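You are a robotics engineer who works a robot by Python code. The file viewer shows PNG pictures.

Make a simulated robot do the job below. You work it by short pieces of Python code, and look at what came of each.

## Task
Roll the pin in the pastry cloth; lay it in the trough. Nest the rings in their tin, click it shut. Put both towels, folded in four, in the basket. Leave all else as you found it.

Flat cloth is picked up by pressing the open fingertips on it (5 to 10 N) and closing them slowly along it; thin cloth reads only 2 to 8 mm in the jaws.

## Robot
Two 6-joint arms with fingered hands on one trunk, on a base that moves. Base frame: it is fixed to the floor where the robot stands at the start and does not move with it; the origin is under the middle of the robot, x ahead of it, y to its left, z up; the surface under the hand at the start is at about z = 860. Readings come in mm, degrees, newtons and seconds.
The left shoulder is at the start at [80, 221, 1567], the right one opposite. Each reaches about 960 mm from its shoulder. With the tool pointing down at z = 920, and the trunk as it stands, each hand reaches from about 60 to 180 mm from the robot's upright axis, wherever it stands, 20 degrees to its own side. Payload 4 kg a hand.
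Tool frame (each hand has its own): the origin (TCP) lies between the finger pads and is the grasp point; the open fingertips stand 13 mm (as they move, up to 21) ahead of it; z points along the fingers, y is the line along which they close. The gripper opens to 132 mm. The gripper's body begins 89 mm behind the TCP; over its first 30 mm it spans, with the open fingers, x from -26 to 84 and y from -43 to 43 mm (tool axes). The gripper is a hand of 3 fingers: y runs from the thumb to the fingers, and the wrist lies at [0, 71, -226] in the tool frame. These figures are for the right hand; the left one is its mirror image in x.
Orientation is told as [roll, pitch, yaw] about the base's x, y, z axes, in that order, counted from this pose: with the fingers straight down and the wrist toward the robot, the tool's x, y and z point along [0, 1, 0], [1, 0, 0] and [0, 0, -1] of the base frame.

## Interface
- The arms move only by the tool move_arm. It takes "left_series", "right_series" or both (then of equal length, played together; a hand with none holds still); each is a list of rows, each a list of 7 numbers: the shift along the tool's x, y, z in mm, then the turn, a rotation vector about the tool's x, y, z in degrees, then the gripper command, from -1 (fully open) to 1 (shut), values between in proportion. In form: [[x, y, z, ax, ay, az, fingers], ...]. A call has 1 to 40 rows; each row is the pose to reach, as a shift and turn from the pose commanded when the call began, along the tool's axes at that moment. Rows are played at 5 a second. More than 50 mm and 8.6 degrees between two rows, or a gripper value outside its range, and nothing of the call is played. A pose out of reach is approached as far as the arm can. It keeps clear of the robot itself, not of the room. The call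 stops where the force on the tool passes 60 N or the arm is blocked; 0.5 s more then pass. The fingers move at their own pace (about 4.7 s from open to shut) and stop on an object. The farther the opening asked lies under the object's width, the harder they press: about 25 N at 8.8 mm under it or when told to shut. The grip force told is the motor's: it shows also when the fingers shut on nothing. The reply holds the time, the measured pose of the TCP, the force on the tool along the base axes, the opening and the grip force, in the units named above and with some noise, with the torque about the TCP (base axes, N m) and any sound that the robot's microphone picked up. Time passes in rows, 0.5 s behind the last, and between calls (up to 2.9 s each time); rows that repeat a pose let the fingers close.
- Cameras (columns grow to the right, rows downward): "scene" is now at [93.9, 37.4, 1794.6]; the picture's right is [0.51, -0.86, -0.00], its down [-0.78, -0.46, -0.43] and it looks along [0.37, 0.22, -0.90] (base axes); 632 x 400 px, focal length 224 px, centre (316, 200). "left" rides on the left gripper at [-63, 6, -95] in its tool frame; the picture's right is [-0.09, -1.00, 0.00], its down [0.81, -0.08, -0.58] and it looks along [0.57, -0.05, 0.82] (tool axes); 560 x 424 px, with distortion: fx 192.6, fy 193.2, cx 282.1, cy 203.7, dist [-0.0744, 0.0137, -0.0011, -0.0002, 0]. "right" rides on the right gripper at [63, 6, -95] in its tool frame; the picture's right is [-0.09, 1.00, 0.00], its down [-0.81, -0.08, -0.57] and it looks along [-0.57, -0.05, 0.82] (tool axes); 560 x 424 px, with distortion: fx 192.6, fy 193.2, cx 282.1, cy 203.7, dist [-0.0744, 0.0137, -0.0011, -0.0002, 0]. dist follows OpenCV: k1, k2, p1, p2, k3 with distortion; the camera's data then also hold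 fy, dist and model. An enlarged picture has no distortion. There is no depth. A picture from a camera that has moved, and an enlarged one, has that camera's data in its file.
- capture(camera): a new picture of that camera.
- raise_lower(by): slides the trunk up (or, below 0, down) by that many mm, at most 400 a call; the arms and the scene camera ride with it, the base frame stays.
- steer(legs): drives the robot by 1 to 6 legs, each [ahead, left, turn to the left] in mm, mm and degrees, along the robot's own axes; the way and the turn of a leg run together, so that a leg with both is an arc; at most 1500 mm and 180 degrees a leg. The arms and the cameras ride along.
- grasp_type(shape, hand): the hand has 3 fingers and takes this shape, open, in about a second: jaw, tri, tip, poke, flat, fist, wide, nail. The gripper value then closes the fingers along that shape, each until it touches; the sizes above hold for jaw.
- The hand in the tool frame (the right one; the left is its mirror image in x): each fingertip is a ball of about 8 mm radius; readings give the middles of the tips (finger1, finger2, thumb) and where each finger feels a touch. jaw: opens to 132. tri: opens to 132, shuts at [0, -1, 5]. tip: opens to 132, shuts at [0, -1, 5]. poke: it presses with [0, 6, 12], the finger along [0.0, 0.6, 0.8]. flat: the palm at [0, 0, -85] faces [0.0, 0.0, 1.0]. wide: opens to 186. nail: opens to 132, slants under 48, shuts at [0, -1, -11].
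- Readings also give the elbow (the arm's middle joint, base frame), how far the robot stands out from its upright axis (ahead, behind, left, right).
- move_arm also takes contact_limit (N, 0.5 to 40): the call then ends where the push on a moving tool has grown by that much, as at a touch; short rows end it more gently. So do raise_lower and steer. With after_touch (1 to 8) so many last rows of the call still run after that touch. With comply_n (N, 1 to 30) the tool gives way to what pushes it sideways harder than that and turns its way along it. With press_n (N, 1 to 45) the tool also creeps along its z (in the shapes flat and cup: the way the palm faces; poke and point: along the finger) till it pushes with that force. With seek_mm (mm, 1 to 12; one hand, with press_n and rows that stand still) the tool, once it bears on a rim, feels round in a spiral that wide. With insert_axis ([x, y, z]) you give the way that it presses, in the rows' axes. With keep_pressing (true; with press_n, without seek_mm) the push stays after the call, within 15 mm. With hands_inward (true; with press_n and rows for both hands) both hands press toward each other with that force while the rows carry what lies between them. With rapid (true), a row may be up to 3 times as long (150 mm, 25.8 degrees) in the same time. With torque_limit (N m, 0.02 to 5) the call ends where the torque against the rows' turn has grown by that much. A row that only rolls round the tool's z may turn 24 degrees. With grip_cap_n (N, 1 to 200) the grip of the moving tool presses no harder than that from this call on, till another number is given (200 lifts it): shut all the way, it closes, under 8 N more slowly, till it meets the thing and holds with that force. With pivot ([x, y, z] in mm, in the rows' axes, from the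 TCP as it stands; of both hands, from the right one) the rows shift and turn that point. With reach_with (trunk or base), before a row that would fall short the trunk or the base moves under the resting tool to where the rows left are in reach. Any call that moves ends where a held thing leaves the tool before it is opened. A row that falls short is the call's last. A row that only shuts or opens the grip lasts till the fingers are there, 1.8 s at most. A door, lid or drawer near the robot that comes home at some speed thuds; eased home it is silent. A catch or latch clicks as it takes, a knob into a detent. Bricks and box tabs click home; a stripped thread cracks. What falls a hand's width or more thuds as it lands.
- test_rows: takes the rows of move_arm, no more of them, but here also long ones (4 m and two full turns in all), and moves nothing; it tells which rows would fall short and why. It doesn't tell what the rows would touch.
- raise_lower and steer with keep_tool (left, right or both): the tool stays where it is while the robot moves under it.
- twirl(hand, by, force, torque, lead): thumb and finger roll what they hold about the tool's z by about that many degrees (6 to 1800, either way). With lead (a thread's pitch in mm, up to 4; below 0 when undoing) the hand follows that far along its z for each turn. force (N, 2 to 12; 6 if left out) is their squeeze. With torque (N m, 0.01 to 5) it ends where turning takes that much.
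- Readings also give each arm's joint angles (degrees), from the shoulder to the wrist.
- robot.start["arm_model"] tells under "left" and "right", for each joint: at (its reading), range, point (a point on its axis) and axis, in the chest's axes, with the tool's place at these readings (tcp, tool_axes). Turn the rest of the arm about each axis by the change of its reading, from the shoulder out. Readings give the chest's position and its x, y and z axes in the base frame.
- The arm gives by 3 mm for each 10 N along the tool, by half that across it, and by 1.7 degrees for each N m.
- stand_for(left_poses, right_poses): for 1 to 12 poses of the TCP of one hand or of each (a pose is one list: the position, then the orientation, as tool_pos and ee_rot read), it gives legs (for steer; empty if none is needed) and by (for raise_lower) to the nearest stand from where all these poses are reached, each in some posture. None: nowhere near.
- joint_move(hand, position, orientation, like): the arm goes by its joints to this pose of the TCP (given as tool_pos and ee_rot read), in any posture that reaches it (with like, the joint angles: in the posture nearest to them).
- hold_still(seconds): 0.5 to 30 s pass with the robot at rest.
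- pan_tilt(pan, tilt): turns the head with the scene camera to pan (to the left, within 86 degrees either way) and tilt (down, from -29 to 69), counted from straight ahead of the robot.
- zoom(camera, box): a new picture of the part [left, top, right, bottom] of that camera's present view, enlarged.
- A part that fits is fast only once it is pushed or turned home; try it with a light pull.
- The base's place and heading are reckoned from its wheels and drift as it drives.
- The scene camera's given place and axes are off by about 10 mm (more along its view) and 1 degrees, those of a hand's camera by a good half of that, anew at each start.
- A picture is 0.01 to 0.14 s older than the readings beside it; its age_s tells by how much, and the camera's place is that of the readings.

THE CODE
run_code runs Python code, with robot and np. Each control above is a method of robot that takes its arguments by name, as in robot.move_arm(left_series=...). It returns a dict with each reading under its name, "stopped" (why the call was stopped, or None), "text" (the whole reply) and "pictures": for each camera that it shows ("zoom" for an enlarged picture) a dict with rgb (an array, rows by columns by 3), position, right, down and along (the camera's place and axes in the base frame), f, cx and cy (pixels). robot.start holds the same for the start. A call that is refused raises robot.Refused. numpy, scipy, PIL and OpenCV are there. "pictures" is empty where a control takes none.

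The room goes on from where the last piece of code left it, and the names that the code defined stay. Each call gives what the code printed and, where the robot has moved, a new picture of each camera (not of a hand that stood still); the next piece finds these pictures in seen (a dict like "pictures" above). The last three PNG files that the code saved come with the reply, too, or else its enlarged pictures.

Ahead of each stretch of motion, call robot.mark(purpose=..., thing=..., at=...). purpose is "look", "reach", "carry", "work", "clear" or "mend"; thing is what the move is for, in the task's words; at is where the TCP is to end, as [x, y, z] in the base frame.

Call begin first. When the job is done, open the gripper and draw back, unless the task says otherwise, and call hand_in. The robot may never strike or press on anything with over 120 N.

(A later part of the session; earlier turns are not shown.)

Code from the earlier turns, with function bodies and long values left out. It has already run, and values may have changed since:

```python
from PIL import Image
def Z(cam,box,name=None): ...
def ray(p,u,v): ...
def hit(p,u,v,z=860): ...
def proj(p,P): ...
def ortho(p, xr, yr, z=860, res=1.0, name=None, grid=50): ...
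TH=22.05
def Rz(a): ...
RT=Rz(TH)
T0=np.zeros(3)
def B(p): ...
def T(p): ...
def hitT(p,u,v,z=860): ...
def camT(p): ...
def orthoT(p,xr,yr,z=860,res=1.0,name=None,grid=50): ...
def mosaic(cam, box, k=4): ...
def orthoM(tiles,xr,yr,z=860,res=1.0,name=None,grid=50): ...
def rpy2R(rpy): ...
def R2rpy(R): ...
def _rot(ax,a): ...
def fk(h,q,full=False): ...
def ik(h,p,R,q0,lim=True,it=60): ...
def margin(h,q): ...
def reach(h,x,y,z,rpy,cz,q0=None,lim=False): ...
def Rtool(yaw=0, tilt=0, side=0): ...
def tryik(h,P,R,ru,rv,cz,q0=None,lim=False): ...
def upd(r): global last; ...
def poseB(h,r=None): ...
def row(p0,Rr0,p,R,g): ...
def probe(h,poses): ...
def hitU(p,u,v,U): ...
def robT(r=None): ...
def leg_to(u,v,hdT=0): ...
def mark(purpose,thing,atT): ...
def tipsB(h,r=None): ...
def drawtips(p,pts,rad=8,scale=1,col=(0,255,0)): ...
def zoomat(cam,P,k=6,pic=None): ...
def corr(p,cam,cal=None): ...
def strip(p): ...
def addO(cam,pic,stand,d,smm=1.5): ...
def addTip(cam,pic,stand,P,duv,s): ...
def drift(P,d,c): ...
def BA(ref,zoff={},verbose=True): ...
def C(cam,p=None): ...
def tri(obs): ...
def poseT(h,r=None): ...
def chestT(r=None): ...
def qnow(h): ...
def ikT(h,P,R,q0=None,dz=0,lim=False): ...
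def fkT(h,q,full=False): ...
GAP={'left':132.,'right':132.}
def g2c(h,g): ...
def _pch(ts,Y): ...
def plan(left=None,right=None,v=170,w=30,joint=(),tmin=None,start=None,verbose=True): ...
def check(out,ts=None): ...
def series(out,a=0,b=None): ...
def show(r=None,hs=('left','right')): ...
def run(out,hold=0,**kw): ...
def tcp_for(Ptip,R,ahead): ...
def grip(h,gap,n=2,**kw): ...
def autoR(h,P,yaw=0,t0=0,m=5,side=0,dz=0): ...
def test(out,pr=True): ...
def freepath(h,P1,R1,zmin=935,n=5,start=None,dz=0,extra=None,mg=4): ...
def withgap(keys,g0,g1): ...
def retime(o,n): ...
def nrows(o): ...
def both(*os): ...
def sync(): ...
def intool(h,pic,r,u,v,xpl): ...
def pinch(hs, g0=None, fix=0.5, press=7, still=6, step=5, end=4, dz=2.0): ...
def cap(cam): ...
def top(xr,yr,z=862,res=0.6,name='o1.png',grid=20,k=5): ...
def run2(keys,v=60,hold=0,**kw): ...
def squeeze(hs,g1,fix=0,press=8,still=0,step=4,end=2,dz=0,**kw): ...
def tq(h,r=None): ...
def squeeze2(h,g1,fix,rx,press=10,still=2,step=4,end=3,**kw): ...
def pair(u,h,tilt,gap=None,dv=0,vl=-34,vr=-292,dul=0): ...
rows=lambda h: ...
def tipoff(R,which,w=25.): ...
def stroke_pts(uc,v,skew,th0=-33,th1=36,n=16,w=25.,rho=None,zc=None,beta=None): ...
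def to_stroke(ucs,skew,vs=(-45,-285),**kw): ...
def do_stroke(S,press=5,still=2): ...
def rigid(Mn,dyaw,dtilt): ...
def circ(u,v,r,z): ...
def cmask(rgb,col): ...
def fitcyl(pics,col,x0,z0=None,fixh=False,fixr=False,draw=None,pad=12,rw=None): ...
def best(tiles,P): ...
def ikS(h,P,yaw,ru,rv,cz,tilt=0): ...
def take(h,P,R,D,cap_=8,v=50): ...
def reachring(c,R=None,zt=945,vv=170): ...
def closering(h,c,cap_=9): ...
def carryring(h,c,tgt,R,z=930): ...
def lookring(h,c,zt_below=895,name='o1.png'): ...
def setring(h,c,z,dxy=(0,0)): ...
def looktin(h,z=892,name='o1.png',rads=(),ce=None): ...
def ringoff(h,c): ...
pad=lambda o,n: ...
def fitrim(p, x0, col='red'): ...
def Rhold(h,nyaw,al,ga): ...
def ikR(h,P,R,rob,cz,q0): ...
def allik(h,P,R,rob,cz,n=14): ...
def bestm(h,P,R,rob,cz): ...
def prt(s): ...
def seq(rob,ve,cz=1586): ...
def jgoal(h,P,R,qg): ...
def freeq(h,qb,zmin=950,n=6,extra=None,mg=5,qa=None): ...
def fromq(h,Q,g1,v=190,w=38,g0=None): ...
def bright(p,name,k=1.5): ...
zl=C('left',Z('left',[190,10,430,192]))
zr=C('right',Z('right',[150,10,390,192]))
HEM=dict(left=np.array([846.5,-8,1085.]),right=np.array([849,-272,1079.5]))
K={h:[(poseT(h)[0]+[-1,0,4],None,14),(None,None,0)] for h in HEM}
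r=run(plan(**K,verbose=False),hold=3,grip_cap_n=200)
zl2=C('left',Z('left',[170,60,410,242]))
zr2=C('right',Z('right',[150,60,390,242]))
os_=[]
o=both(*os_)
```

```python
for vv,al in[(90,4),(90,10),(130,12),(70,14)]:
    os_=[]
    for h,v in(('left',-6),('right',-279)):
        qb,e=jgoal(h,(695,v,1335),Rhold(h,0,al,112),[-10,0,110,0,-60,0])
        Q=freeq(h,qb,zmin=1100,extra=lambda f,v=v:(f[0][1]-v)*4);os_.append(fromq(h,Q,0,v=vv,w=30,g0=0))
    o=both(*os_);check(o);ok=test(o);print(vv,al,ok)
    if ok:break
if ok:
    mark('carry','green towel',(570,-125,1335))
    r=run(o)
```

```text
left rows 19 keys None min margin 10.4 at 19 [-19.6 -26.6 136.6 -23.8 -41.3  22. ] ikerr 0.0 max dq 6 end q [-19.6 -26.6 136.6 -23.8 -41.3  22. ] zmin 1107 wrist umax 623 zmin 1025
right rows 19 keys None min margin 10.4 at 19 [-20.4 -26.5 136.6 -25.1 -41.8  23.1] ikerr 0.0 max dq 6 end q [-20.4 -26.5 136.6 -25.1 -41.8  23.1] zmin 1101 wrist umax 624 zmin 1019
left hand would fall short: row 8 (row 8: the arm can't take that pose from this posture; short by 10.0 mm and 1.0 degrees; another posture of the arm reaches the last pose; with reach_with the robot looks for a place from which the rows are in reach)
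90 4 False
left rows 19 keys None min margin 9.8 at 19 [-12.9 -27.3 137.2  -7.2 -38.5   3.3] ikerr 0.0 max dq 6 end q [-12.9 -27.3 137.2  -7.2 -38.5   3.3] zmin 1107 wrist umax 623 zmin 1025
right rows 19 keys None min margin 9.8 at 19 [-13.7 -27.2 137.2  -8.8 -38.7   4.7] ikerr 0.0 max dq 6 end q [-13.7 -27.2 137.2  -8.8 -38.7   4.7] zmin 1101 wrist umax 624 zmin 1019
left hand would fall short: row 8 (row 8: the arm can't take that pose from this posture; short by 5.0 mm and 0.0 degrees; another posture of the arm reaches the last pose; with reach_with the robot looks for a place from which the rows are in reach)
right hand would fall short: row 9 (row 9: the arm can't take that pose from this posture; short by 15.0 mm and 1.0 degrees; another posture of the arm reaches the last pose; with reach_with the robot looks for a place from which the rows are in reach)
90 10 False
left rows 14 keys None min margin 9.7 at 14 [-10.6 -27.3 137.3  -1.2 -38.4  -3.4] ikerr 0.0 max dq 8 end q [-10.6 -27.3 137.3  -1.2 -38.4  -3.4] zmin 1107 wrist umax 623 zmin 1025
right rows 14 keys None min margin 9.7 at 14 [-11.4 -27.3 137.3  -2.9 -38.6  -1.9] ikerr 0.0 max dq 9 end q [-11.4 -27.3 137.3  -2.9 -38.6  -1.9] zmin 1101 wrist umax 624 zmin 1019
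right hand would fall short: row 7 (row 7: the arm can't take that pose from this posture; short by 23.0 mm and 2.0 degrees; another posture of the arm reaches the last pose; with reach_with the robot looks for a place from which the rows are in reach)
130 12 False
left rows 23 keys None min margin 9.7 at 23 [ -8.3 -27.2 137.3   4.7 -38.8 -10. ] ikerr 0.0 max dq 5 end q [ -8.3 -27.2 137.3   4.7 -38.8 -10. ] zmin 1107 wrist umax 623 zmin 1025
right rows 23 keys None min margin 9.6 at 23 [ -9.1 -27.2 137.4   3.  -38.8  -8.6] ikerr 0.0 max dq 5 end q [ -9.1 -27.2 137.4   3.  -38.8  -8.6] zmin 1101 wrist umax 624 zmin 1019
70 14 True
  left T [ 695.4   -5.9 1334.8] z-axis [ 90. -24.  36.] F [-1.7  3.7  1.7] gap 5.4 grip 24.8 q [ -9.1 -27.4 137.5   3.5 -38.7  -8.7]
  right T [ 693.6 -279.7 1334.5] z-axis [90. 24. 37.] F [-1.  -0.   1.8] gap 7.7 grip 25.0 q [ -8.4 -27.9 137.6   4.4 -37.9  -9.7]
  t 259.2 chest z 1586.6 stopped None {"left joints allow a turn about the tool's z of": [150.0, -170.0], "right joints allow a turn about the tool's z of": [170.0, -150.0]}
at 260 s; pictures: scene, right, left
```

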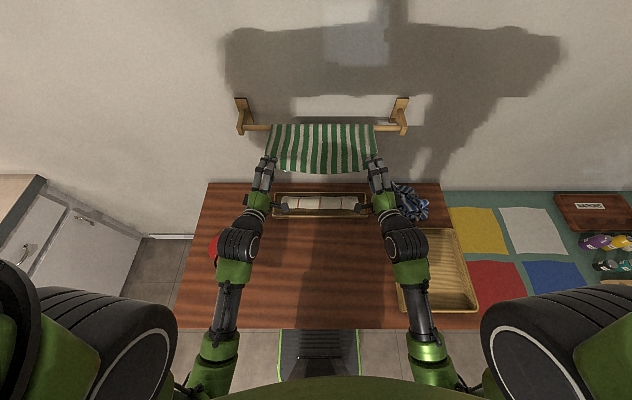

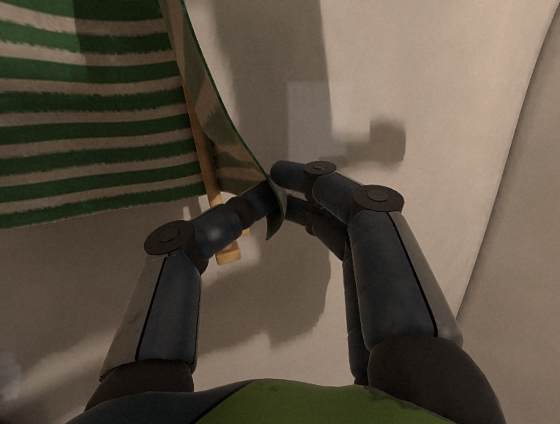

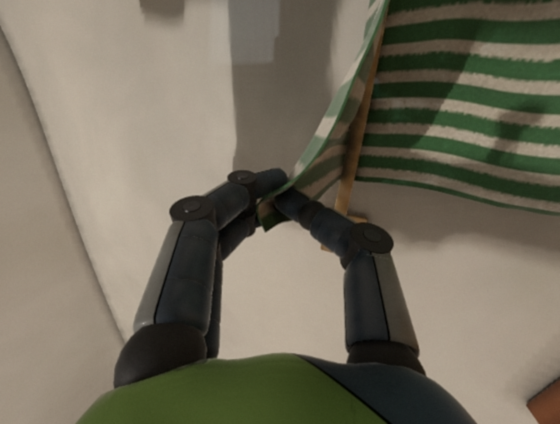

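```python
r=upd(robot.steer(legs=[[-320,0,0]]));show();print(robT())
r=upd(robot.hold_still(seconds=1.0))
```

```text
left T [ 382.6   -5.6 1333.9] z-axis [ 90. -24.  36.] F [-2.6  3.7  2.3] gap 5.4 grip 25.5 q [ -9.1 -27.4 137.6   3.4 -38.7  -8.7]
  right T [ 381.8 -279.3 1333.5] z-axis [90. 24. 37.] F [-1.4  0.   1.9] gap 7.7 grip 25.0 q [ -8.4 -27.9 137.6   4.4 -37.8  -9.7]
  t 262.1 chest z 1586.6 stopped None {}
[-119.1 -143.5   -0.1]
at 264 s; pictures: scene, right, left
```

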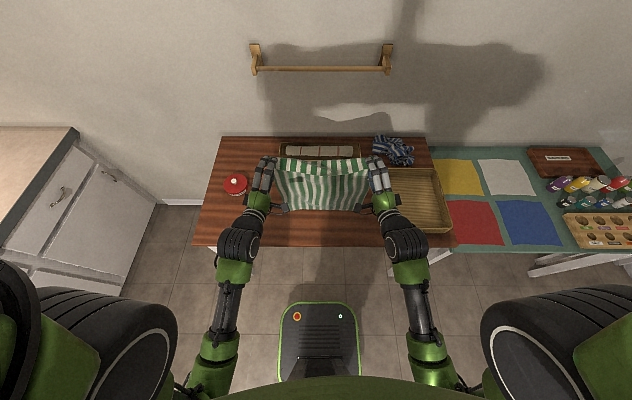

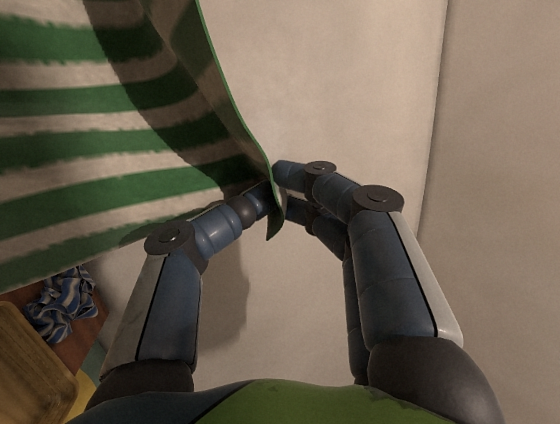

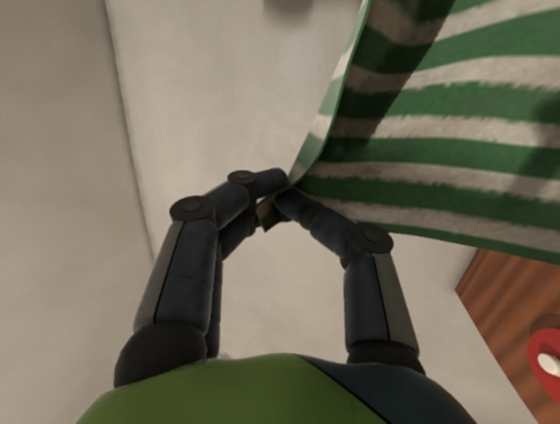

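```python
zs=C('scene',Z('scene',[245,140,400,238],'z1.png'))
for U in(390,410): print(U,hitU(zs,185,280,U),hitU(zs,440,283,U))
```

```text
390 [ 390.   -25.2 1023. ] [ 390.  -276.2 1017.5]
410 [410.  -19.8 983.5] [ 410.  -283.2  977.6]
at 268 s; pictures: z1.png
```

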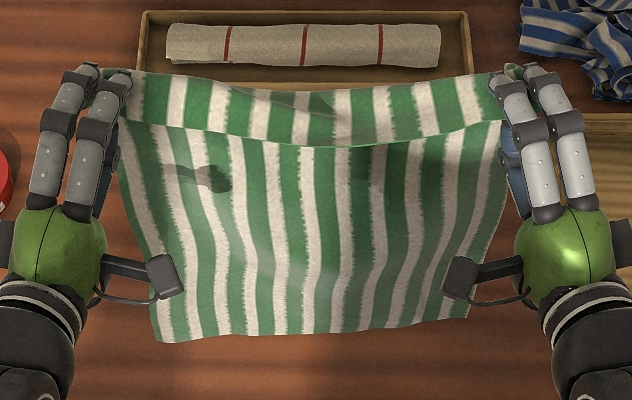

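```python
ims=[]
for i in range(3):
    p=C('scene',Z('scene',[245,140,400,238]));ims.append(p['rgb'])
    if i<2: upd(robot.hold_still(seconds=0.5))
Image.fromarray(np.vstack(ims)).save('t1.png');zs=p
```

```text
at 274 s; pictures: scene, t1.png
```

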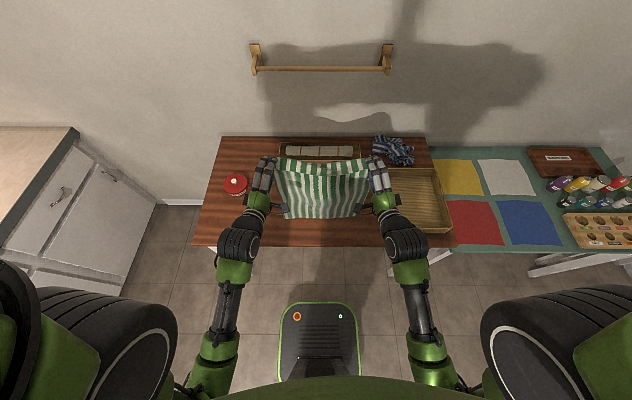

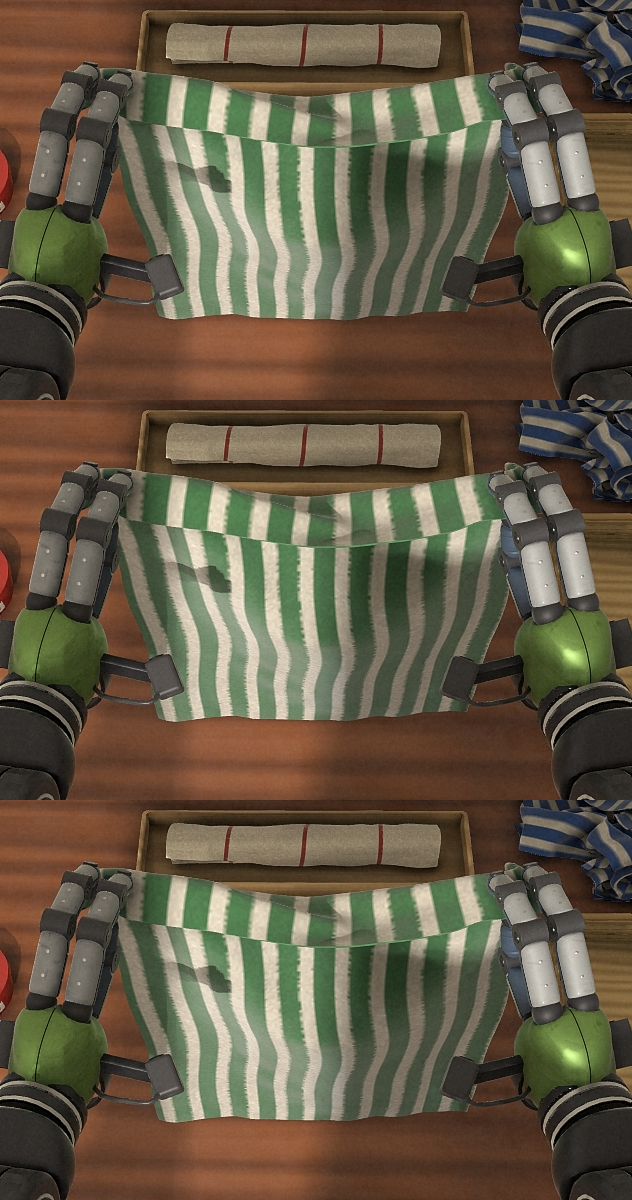

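```python
for z in(861,880,900,930): print(z,hitT(zs,161,318,z),hitT(zs,466,312,z))
print(hitT(zs,130,72,1335),hitT(zs,495,72,1335),hitT(zs,315,147,1320),hitT(zs,315,103,1320))
zl=C('left',Z('left',[280,0,560,212]));bright(zl,'z1.png',1.3)
z=Z('scene',[270,180,375,247],'z2.png')
```

```text
861 [422.7  21.7 861. ] [ 431.1 -330.9  861. ]
880 [414.1  18.6 880. ] [ 422.3 -327.   880. ]
900 [405.   15.4 900. ] [ 413.1 -322.9  900. ]
930 [391.3  10.5 930. ] [ 399.2 -316.8  930. ]
[ 391.6  -20.6 1335. ] [ 391.6 -270.  1335. ] [ 339.8 -147.  1320. ] [ 376.7 -147.4 1320. ]
at 279 s; pictures: z1.png, z2.png
```

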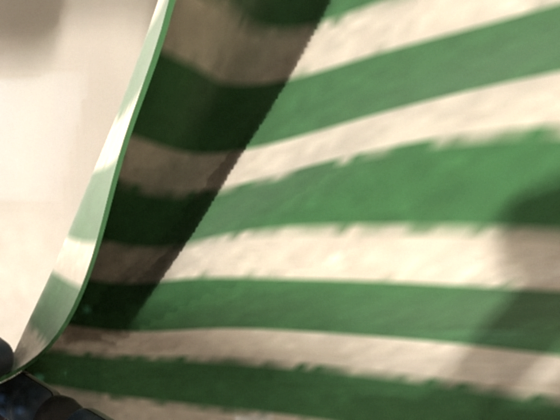

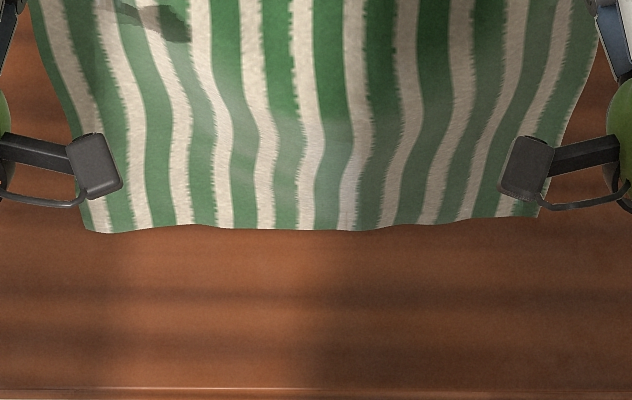

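```python
S8=cap('scene')
ts=[corr(t,'scene') for t in mosaic('scene',[190,230,520,380],3)]
orthoM(ts,(-150,600),(-1000,500),z=0,res=1.3,grid=100,name='o1.png');print(robT())
print('base',[hitT(S8,u,v,z)-[*robT()[:2],0] for z in(250,330) for u,v in[(320,302),(281,330),(359,330)]])
```

```text
[-119.4 -143.5   -0.1]
base [array([229.7,  -6.8, 250. ]), array([ 73.2, 231. , 250. ]), array([  75.6, -243.1,  250. ]), array([223.4,  -6. , 330. ]), array([ 74.8, 219.7, 330. ]), array([  77.1, -230.3,  330. ])]
at 280 s; pictures: o1.png
```

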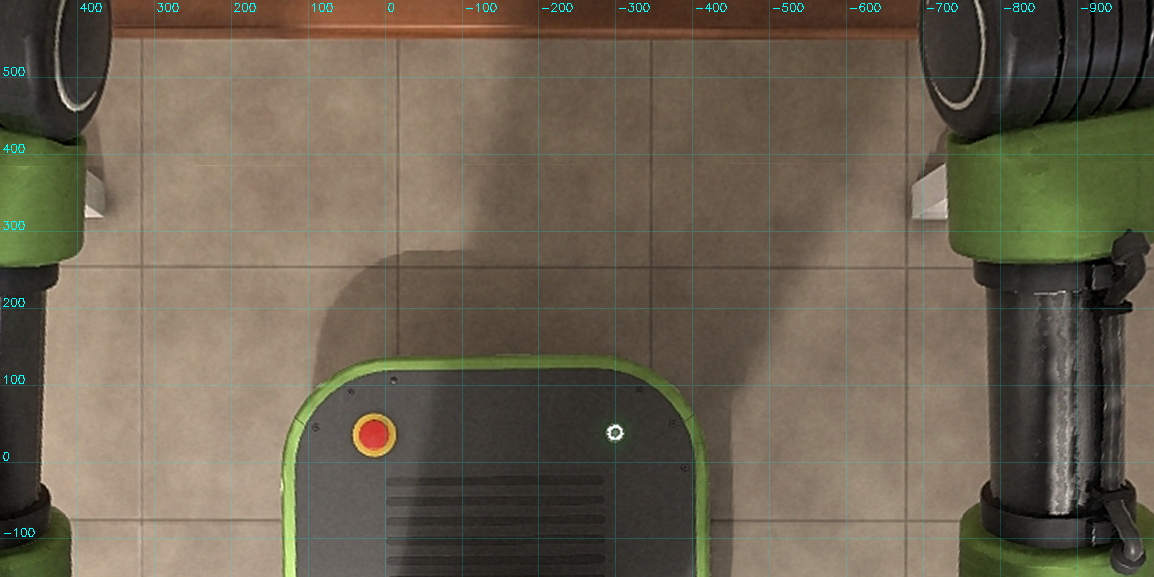

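```python
def rel2now(P,R,rob):
    a=robT();Q=Rz(a[2]-rob[2]);return Q@(np.array(P,float)-[rob[0],rob[1],0])+[a[0],a[1],0],Q@R
def foldkeys(rob,keys,ul=288,ur=574,al=(14,14)):
    K={}
    for h,u,a in(('left',ul,al[0]),('right',ur,al[1])):
        K[h]=[(*(rel2now((u,v,z),Rhold(h,90,a,ga),rob) if rob else ((u,v,z),Rhold(h,90,a,ga))),None) for v,z,ga in keys]
    return K
FK=[(-95,1335,112),(-70,1288,105),(50,1180,84),(160,1085,66),(70,985,45),(-25,882,26)]
for rob in[(95,-465,52),(110,-450,45),(130,-430,45),(90,-490,58)]:
    print(rob);o=plan(**foldkeys(rob,FK),v=120);print(test(o))
```

```text
(95, -465, 52)
left rows 36 keys [7, 10, 17, 24, 30, 36] min margin 8.7 at 2 [-20.7 -29.1 138.3 -22.8 -40.8  17.5] ikerr 0.0 max dq 21 end q [-13.4  -3.6  82.8  18.6 -80.6  40.1] zmin 882 wrist umax 327 zmin 1110
right rows 36 keys [7, 10, 17, 24, 30, 36] min margin 8.3 at 36 [ -4.9  45.4  10.3   1.  -73.7 -40.7] ikerr 40.1 max dq 14 end q [ -4.9  45.4  10.3   1.  -73.7 -40.7] zmin 882 wrist umax 570 zmin 1127
right hand would fall short: row 33, 34, 35, 36 (row 33: the arm is stretched; short by 31.0 mm and 4.0 degrees; the last pose is in reach with the trunk moved by -150.0 mm; with reach_with the robot looks for a place from which the rows are in reach)
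False
(110, -450, 45)
left rows 37 keys [8, 11, 18, 25, 31, 37] min margin 7.2 at 3 [-28.2 -31.7 139.8 -39.  -46.3  34. ] ikerr 0.0 max dq 21 end q [ -6.  -11.   90.   18.6 -80.6  39.7] zmin 882 wrist umax 281 zmin 1110
right rows 37 keys [8, 11, 18, 25, 31, 37] min margin 7.2 at 29 [-14.6  54.    9.2  17.1 -60.1 -48.3] ikerr 45.5 max dq 12 end q [-12.9  44.1  13.7   1.3 -75.7 -39.9] zmin 882 wrist umax 559 zmin 1131
right hand would fall short: row 32, 33, 34, 35, 36, 37 (row 32: the arm is stretched; short by 7.0 mm and 1.0 degrees; the last pose is in reach with the trunk moved by -150.0 mm; with reach_with the robot looks for a place from which the rows are in reach)
False
(130, -430, 45)
left rows 37 keys [8, 11, 18, 25, 31, 37] min margin 5.1 at 8 [ -71.1  -21.2  133.5  -77.3 -109.9   66.9] ikerr 0.0 max dq 23 end q [ -6.6 -15.2  93.5  18.6 -79.8  40. ] zmin 882 wrist umax 253 zmin 1110
right rows 37 keys [8, 11, 18, 25, 31, 37] min margin 10.2 at 1 [ -7.5 -26.8 136.8   8.  -38.7 -13.3] ikerr 25.6 max dq 13 end q [-13.5  42.9  13.5   1.6 -74.7 -39.5] zmin 882 wrist umax 532 zmin 1118
right hand would fall short: row 36, 37 (row 36: the arm is stretched; short by 19.0 mm and 3.0 degrees; the last pose is in reach with the trunk moved by -100.0 mm; with reach_with the robot looks for a place from which the rows are in reach)
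False
(90, -490, 58)
left rows 35 keys [6, 9, 16, 23, 29, 35] min margin 9.5 at 2 [-24.7 -27.7 137.5 -28.4 -43.3  23. ] ikerr 0.0 max dq 23 end q [-17.1   3.3  75.1  18.5 -80.6  37.7] zmin 882 wrist umax 366 zmin 1110
right rows 35 keys [6, 9, 16, 23, 29, 35] min margin 10.1 at 30 [ -0.1  49.5  12.1  10.  -67.2 -45. ] ikerr 27.6 max dq 18 end q [  0.8  33.3  35.4   0.9 -86.  -40. ] zmin 882 wrist umax 575 zmin 1135
right hand would fall short: row 32, 33, 34, 35 (row 32: the arm is stretched; short by 31.0 mm and 4.0 degrees; the last pose is in reach with the trunk moved by -150.0 mm; with reach_with the robot looks for a place from which the rows are in reach)
False
at 280 s; pictures: scene
```

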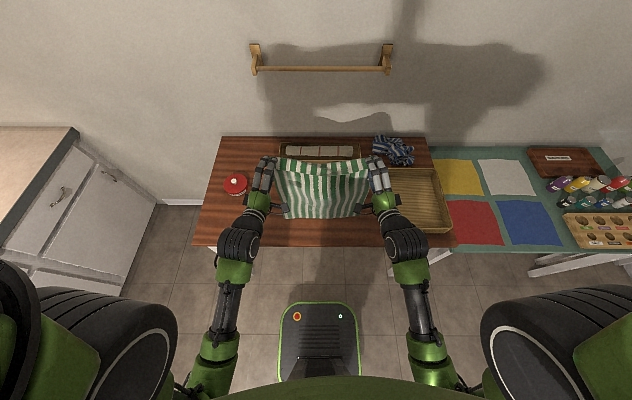

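```python
def legpath(lg,pts):
    a=robT();out=[]
    for s in np.linspace(0,1,6)[1:]:
        th=np.radians(lg[2]*s)+1e-9;V=np.array([[np.sin(th)/th,-(1-np.cos(th))/th],[(1-np.cos(th))/th,np.sin(th)/th]])
        d=Rz(a[2])[:2,:2]@V@np.array(lg[:2])*s+a[:2];Q=Rz(a[2]+lg[2]*s)[:2,:2]
        out.append(np.concatenate([d+Q@np.array(p) for p in pts]))
    return np.array(out)
lg=leg_to(100,-470,55);print(lg);print(legpath(lg,[(0,0),(500,0),(235,-240),(-290,-240)]))
mark('carry','green towel',(574,-95,1335))
r=upd(robot.steer(legs=[lg]));print(robT())
o=plan(**foldkeys(None,FK[:1]),v=110,w=25)
if test(o): r=run(o)
```

```text
[45.74085173607128, -406.3716202863268, 55.05]
[[-102.6 -223.4  388.3 -128.3  173.8 -414.3 -341.7 -514.1]
 [ -70.8 -298.6  392.9 -111.6  236.9 -433.3 -250.  -629.7]
 [ -25.3 -366.4  394.1  -94.2  302.5 -439.8 -137.9 -725.6]
 [  32.4 -424.2  392.1  -77.   368.1 -433.7   -9.6 -798.3]
 [ 100.  -470.   386.8  -60.4  431.4 -415.2  130.3 -845.2]]
[  99.5 -470.1   55.7]
left rows 7 keys [7] min margin 8.9 at 2 [-22.7 -28.6 138.1 -26.1 -42.1  20.8] ikerr 0.0 max dq 22 end q [-64.8 -13.3 127.4 -72.1 -95.7  60.9] zmin 1335 wrist umax 233 zmin 1318
right rows 7 keys [7] min margin 10.5 at 1 [ -5.8 -26.3 136.5  11.1 -39.1 -16.4] ikerr 0.0 max dq 16 end q [ 21.8   0.4 113.8  63.3 -78.4 -64.7] zmin 1335 wrist umax 628 zmin 1317
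  left T [ 290.2  -95.3 1334.8] z-axis [25. 90. 36.] F [-4.   0.6  3.1] gap 5.1 grip 25.2 q [-65.7 -13.5 127.7 -72.5 -96.3  60.7]
  right T [ 576.5  -95.3 1333.6] z-axis [-24.  90.  36.] F [-1.1 -3.4  2.2] gap 7.4 grip 25.4 q [ 22.3  -0.1 114.4  63.6 -78.8 -64.8]
  t 286.7 chest z 1586.6 stopped None {"left joints allow a turn about the tool's z of": [50.0, -90.0], "right joints allow a turn about the tool's z of": [260.0, -70.0]}
at 287 s; pictures: scene, right, left
```

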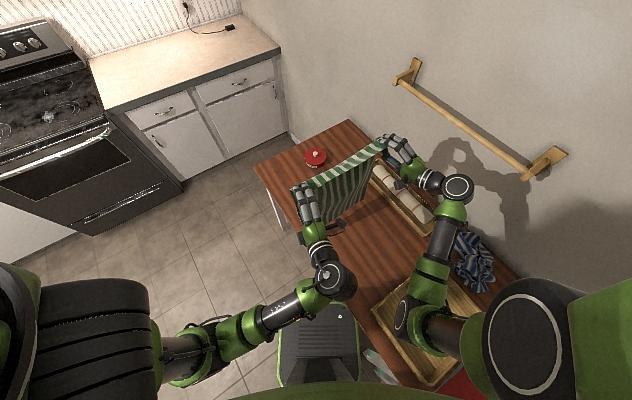

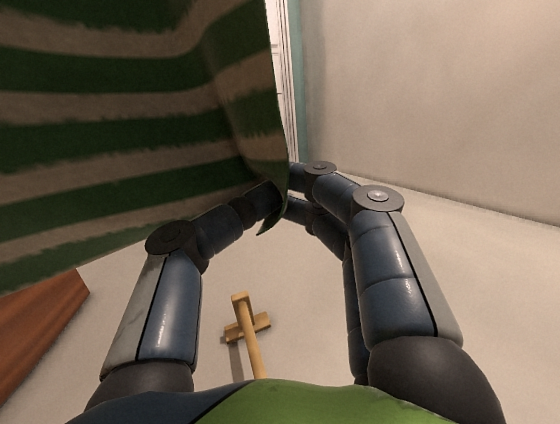

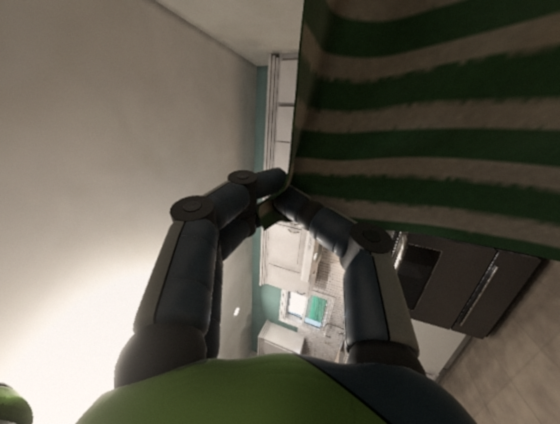

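```python
ts=top((200,1000),(-500,480),z=860.5,res=1.0,grid=50,k=4);
z=Z('scene',[270,125,420,250],'z1.png')
```

```text
at 288 s; pictures: o1.png, z1.png
```

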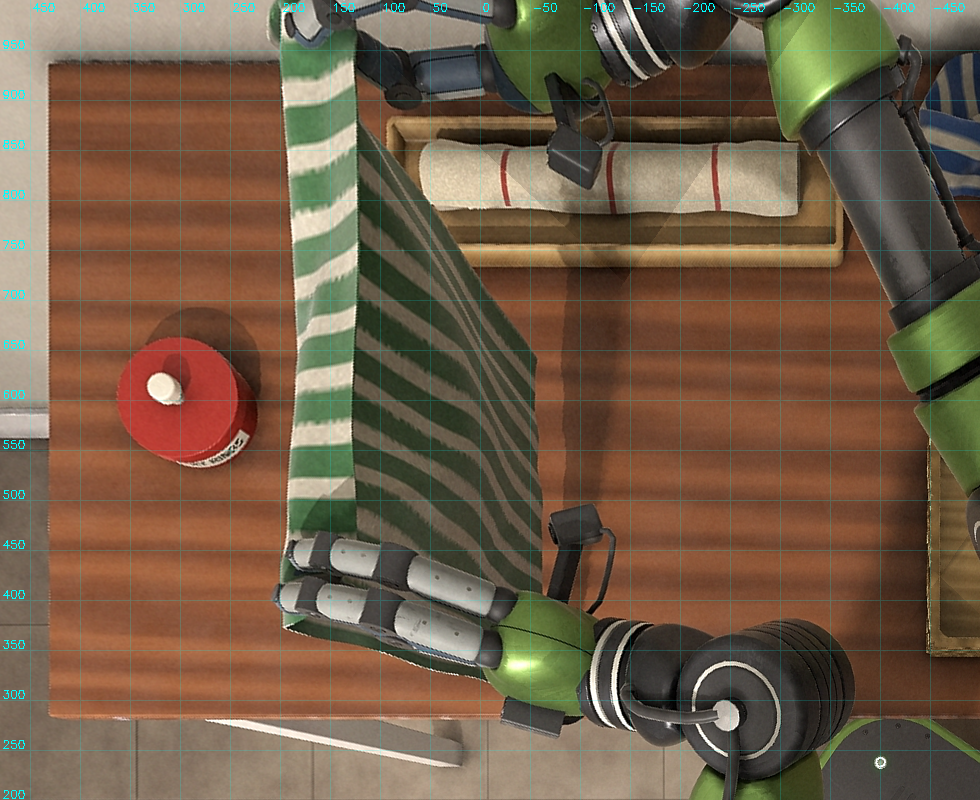

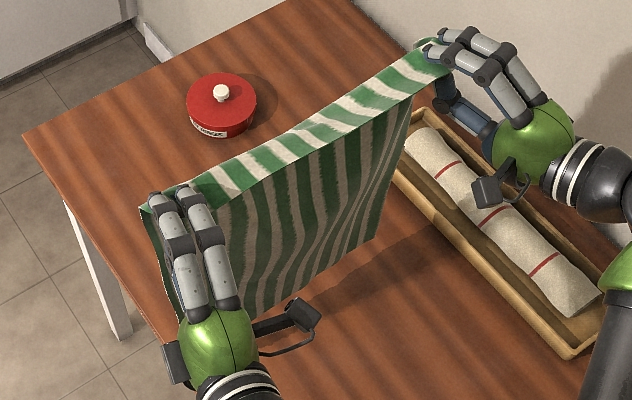

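```python
def shiftT(du,dv,dth=0,about=(500,-150)):
    # things appear shifted by (du,dv) and turned by dth about 'about' -> move the frame with them
    global T0,RT,TH
    c=B([about[0]+du,about[1]+dv,0]);TH+=dth;RT=Rz(TH);T0=c-RT@np.array([about[0],about[1],0])
shiftT(-7,9)
FK=[(-98,1295,108),(-68,1250,100),(40,1160,82),(158,1062,64)]
o=plan(**foldkeys(None,FK,ul=283,ur=569),v=95,w=25)
mark('work','green towel',(569,158,1062))
if test(o):
    r=run(o)
    ts=top((220,660),(-200,260),z=862,res=0.6,grid=20,k=5);
```

```text
left rows 23 keys [3, 6, 14, 23] min margin 19.5 at 1 [-64.8 -14.4 127.5 -71.3 -95.4  61.8] ikerr 0.0 max dq 4 end q [ -8.4   0.2  97.6  -7.4 -73.6  32.1] zmin 1062 wrist umax 241 zmin 1222
right rows 23 keys [3, 6, 14, 23] min margin 32.5 at 23 [ -5.7  42.4  34.5  22.8 -63.4 -47.9] ikerr 0.0 max dq 8 end q [ -5.7  42.4  34.5  22.8 -63.4 -47.9] zmin 1062 wrist umax 637 zmin 1221
  left T [ 282.8  158.5 1061.8] z-axis [ 24.  88. -42.] F [-2.3  0.5  1.8] gap 4.8 grip 25.3 q [ -9.   -0.6  98.6  -8.  -73.5  33.2]
  right T [ 568.6  158.2 1062.7] z-axis [-25.  87. -43.] F [-0.3 -3.   1.9] gap 6.7 grip 25.0 q [ -5.4  40.2  39.2  22.5 -65.7 -47.5]
  t 294.4 chest z 1586.6 stopped None {"left joints allow a turn about the tool's z of": [220.0, -100.0], "right joints allow a turn about the tool's z of": [20.0, -160.0]}
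at 295 s; pictures: scene, right, left, o1.png
```

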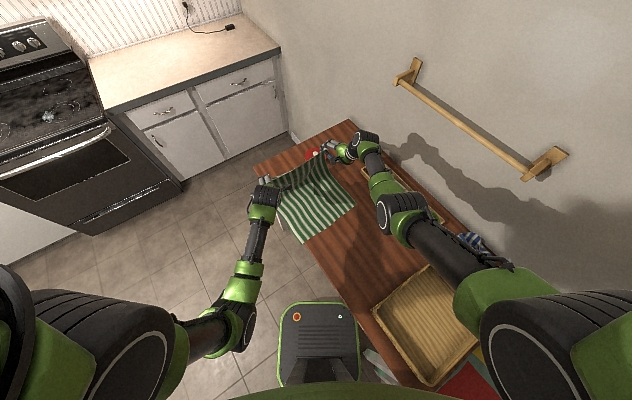

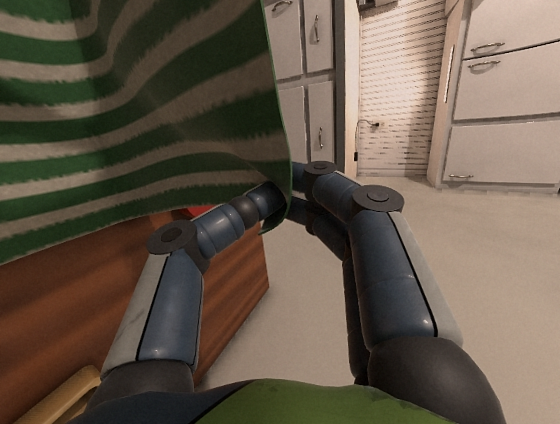

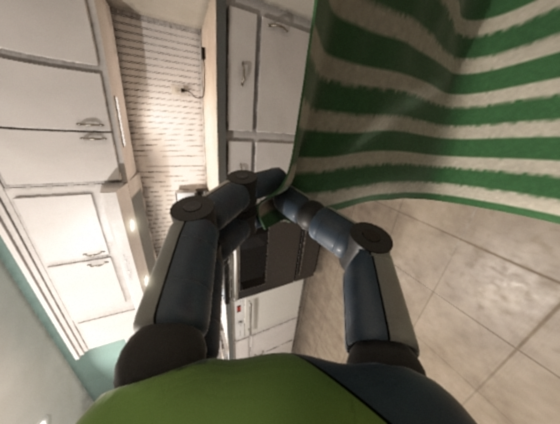

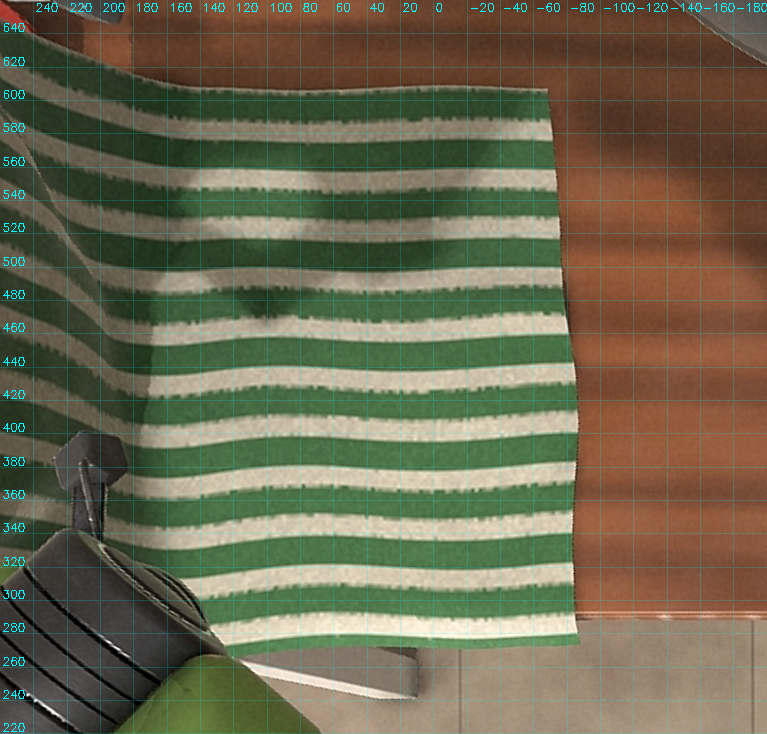

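```python
r=upd(robot.raise_lower(by=-90,keep_tool='both'));show()
K=dict(left=[((285,95,1025),Rhold('left',90,14,52),None),((288,-5,935),Rhold('left',90,14,36),None),((290,-52,895),Rhold('left',90,12,28),None)],
       right=[((573,100,1025),Rhold('right',90,14,52),None),((578,8,935),Rhold('right',90,14,36),None),((581,-37,895),Rhold('right',90,12,28),None)])
o=plan(**K,v=[90,90,60],w=25)
if test(o):
    r=run(o)
    ts=top((220,660),(-200,260),z=864,res=0.6,grid=20,k=5);
```

```text
left T [ 282.2  158.1 1062.5] z-axis [ 24.  87. -42.] F [-2.3  0.8  1.4] gap 4.8 grip 25.4 q [ -8.9   1.6 111.7  -7.6 -88.6  31. ]
  right T [ 568.2  157.9 1063. ] z-axis [-25.  87. -43.] F [-0.6 -2.5  2. ] gap 6.7 grip 25.0 q [ -5.5  36.9  60.3  20.6 -82.2 -40.6]
  t 296.6 chest z 1496.6 stopped None {}
left rows 19 keys [5, 13, 19] min margin 17.1 at 8 [-13.7  -3.1 112.1   3.8 -97.9  39.4] ikerr 0.0 max dq 2 end q [-20.3  -7.  103.8  15.7 -96.2  49.8] zmin 895 wrist umax 243 zmin 1123
right rows 19 keys [5, 13, 19] min margin 12.8 at 19 [  -1.6   27.3   59.4    0.9 -102.2  -39.4] ikerr 0.0 max dq 3 end q [  -1.6   27.3   59.4    0.9 -102.2  -39.4] zmin 895 wrist umax 633 zmin 1123
  left T [290.7 -52.1 895.2] z-axis [ 21.  46. -86.] F [0.2 0.6 1. ] gap 4.5 grip 25.0 q [-20.7  -7.2 104.3  15.9 -96.3  50.2]
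  right T [580.3 -37.2 895.1] z-axis [-21.  46. -86.] F [-1.5 -1.5  0.6] gap 6.4 grip 25.3 q [  -1.5   26.7   60.7    1.1 -102.8  -39.5]
  t 300.8 chest z 1496.5 stopped None {"left joints allow a turn about the tool's z of": [230.0, -100.0], "right joints allow a turn about the tool's z of": [220.0, -130.0]}
at 301 s; pictures: scene, right, left, o1.png
```

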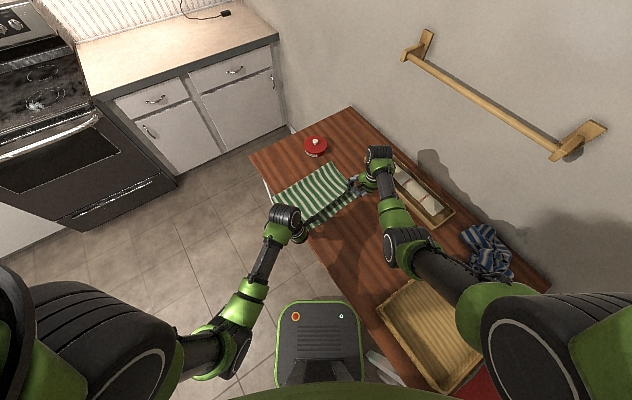

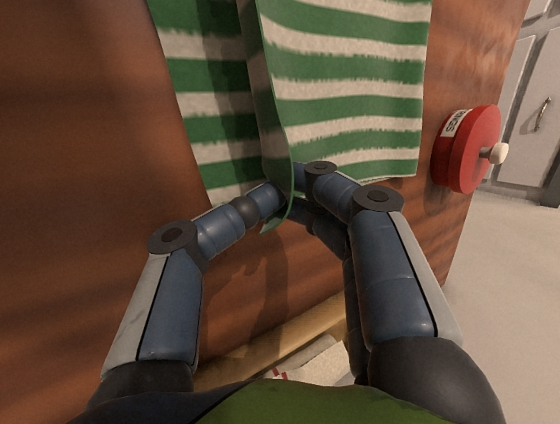

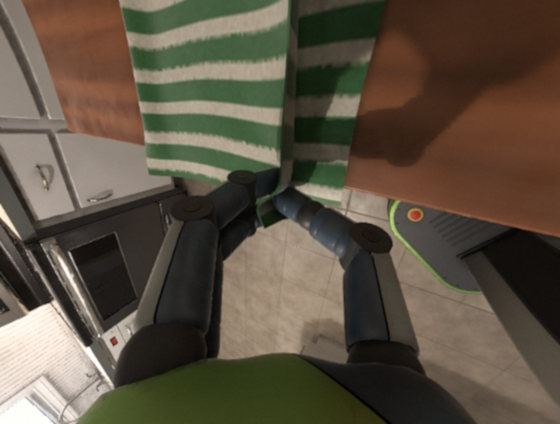

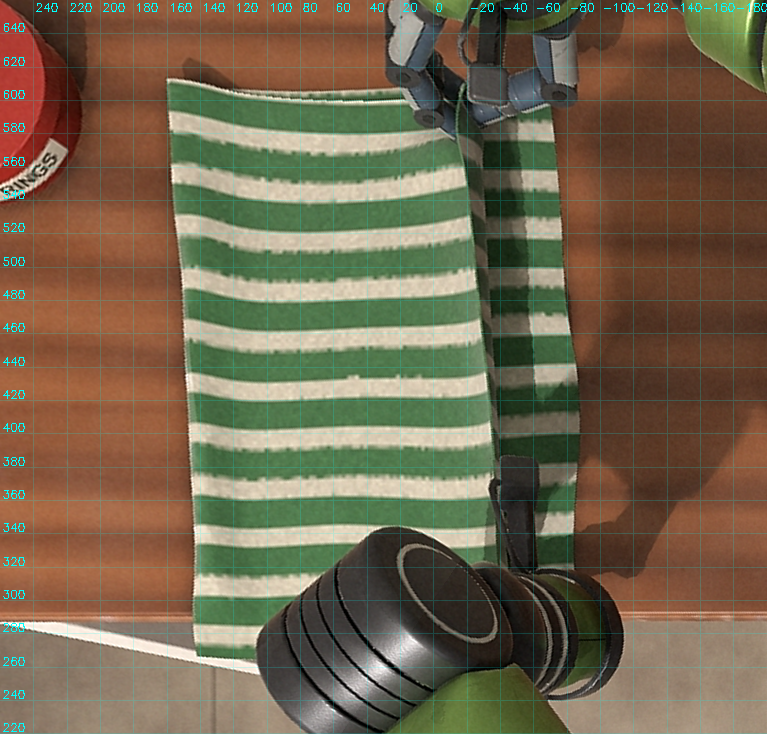

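```python
K=dict(left=[((290,-63,880),Rhold('left',90,10,25),None)],right=[((582,-47,880),Rhold('right',90,10,25),None)])
r=run(plan(**K,v=30))
mark('clear','green towel',(582,-110,960))
GAP['left']=5.;GAP['right']=6.
K={}
for h in('left','right'):
    P,R=poseT(h);K[h]=[(P+[0,-9,5],None,24),(P+[0,-22,14],None,44),(P+[0,-50,70],Rhold(h,90,10,36),46)]
o=plan(**K,v=[40,40,90])
if test(o):
    r=run(o)
    ts=top((220,660),(-200,260),z=864,res=0.6,grid=20,k=5);
```

```text
left rows 4 keys [4] min margin 18.0 at 4 [-21.   -5.9 100.8  17.3 -97.   51.7] ikerr 0.0 max dq 1 end q [-21.   -5.9 100.8  17.3 -97.   51.7] zmin 880 wrist umax 251 zmin 1111
right rows 4 keys [4] min margin 12.8 at 1 [  -1.8   27.4   58.9    0.7 -102.2  -39. ] ikerr 0.0 max dq 1 end q [  -2.3   27.4   57.2   -1.7 -101.7  -37.5] zmin 880 wrist umax 628 zmin 1111
  left T [290.1 -63.6 879.9] z-axis [ 18.  42. -89.] F [1.  1.2 1.2] gap 4.5 grip 24.5 q [-21.5  -6.3 101.3  17.1 -96.9  51.8]
  right T [581.9 -47.  880.6] z-axis [-17.  42. -89.] F [-2.5 -1.8  2.2] gap 6.4 grip 25.1 q [  -2.1   26.6   58.9   -1.7 -102.3  -38. ]
  t 302.0 chest z 1496.6 stopped None {"left joints allow a turn about the tool's z of": [230.0, -100.0], "right joints allow a turn about the tool's z of": [210.0, -130.0]}
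left rows 12 keys [4, 8, 12] min margin 16.3 at 12 [-35.9 -11.9 116.4   6.9 -98.7  65.5] ikerr 0.0 max dq 4 end q [-35.9 -11.9 116.4   6.9 -98.7  65.5] zmin 880 wrist umax 251 zmin 1111
right rows 12 keys [4, 8, 12] min margin 5.3 at 12 [   3.7   13.5   88.     3.4 -109.7  -43.4] ikerr 0.0 max dq 8 end q [   3.7   13.5   88.     3.4 -109.7  -43.4] zmin 881 wrist umax 621 zmin 1112
  left T [ 290.2 -113.1  949.7] z-axis [ 17.  58. -80.] F [-1.3  0.5  0.3] gap 45.4 grip 0.1 q [-36.5 -12.1 116.7   6.7 -98.8  66.1]
  right T [581.9 -96.7 948.8] z-axis [-17.  58. -80.] F [ 0.2 -2.1  1.1] gap 45.8 grip 0.1 q [   3.9   13.    88.6    3.4 -109.7  -43.3]
  t 305.8 chest z 1496.5 stopped None {"left joints allow a turn about the tool's z of": [30.0, -90.0], "right joints allow a turn about the tool's z of": [20.0, -120.0]}
at 306 s; pictures: scene, right, left, o1.png
```

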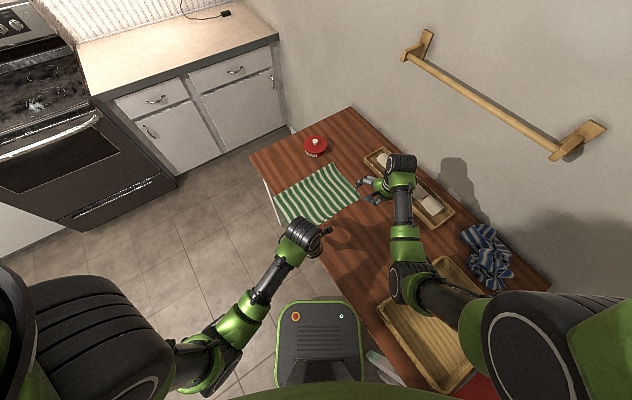

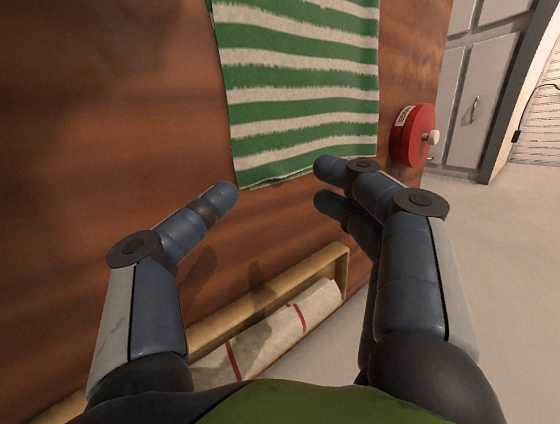

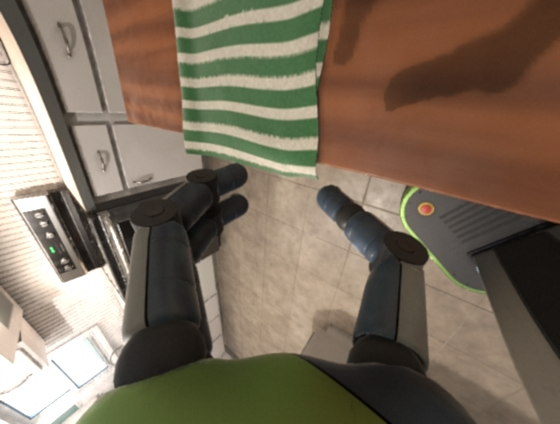

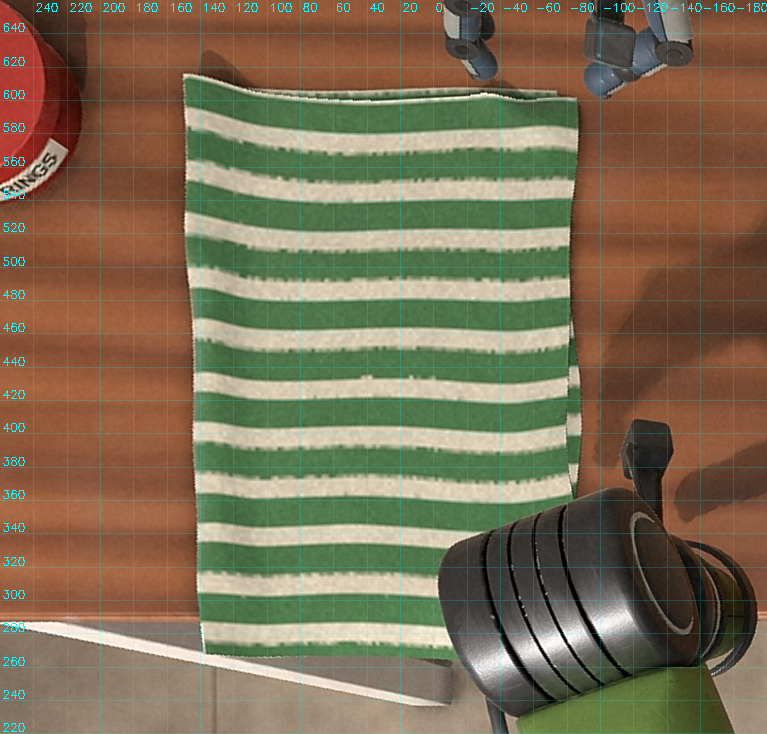

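```python
lg=leg_to(-160,30,0);a=robT()
rel=[(Rz(a[2]).T@(poseT(h)[0]-[a[0],a[1],0]))[:2] for h in('left','right')];print(lg,rel);print(legpath(lg,[(0,0),*rel,(235,-240),(-290,-240)]))
mark('reach','green towel',(285,-58,880))
r=upd(robot.steer(legs=[lg]));print(robT());show()
ts=top((200,1000),(-500,480),z=860.5,res=1.0,grid=50,k=4);
```

```text
[2.005590220963921, 598.1039558935579, -55.650000000000006] [array([405.9,  55. ]), array([ 584.1, -176.5])]
[[  15.3 -402.4  266.1  -78.5  555.5 -118.7  351.1 -408.7  -23.2 -776.8]
 [ -59.5 -309.2  249.1  -39.9  525.3 -135.2  268.8 -380.3 -169.5 -669.2]
 [-114.9 -203.4  239.9    1.3  492.6 -145.5  193.5 -336.5 -292.4 -535.4]
 [-148.8  -88.9  238.8   43.4  458.4 -149.4  128.1 -279.  -387.  -380.4]
 [-160.    30.   245.9   85.   424.1 -146.5   75.  -210.  -450.  -210. ]]
[-154.7   28.6    0.1]
  left T [247.9  78.3 949.9] z-axis [ 57.  18. -80.] F [-0.   1.3  1.1] gap 45.4 grip 0.0 q [-36.5 -12.1 116.7   6.7 -98.8  66.1]
  right T [ 425.8 -153.   948.8] z-axis [ 38.  47. -80.] F [-1.8 -1.   1.5] gap 45.8 grip 0.1 q [   3.9   12.9   88.7    3.4 -109.8  -43.2]
  t 309.4 chest z 1496.5 stopped None {'cut short': 'leg 1'}
at 309 s; pictures: scene, right, left, o1.png
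```

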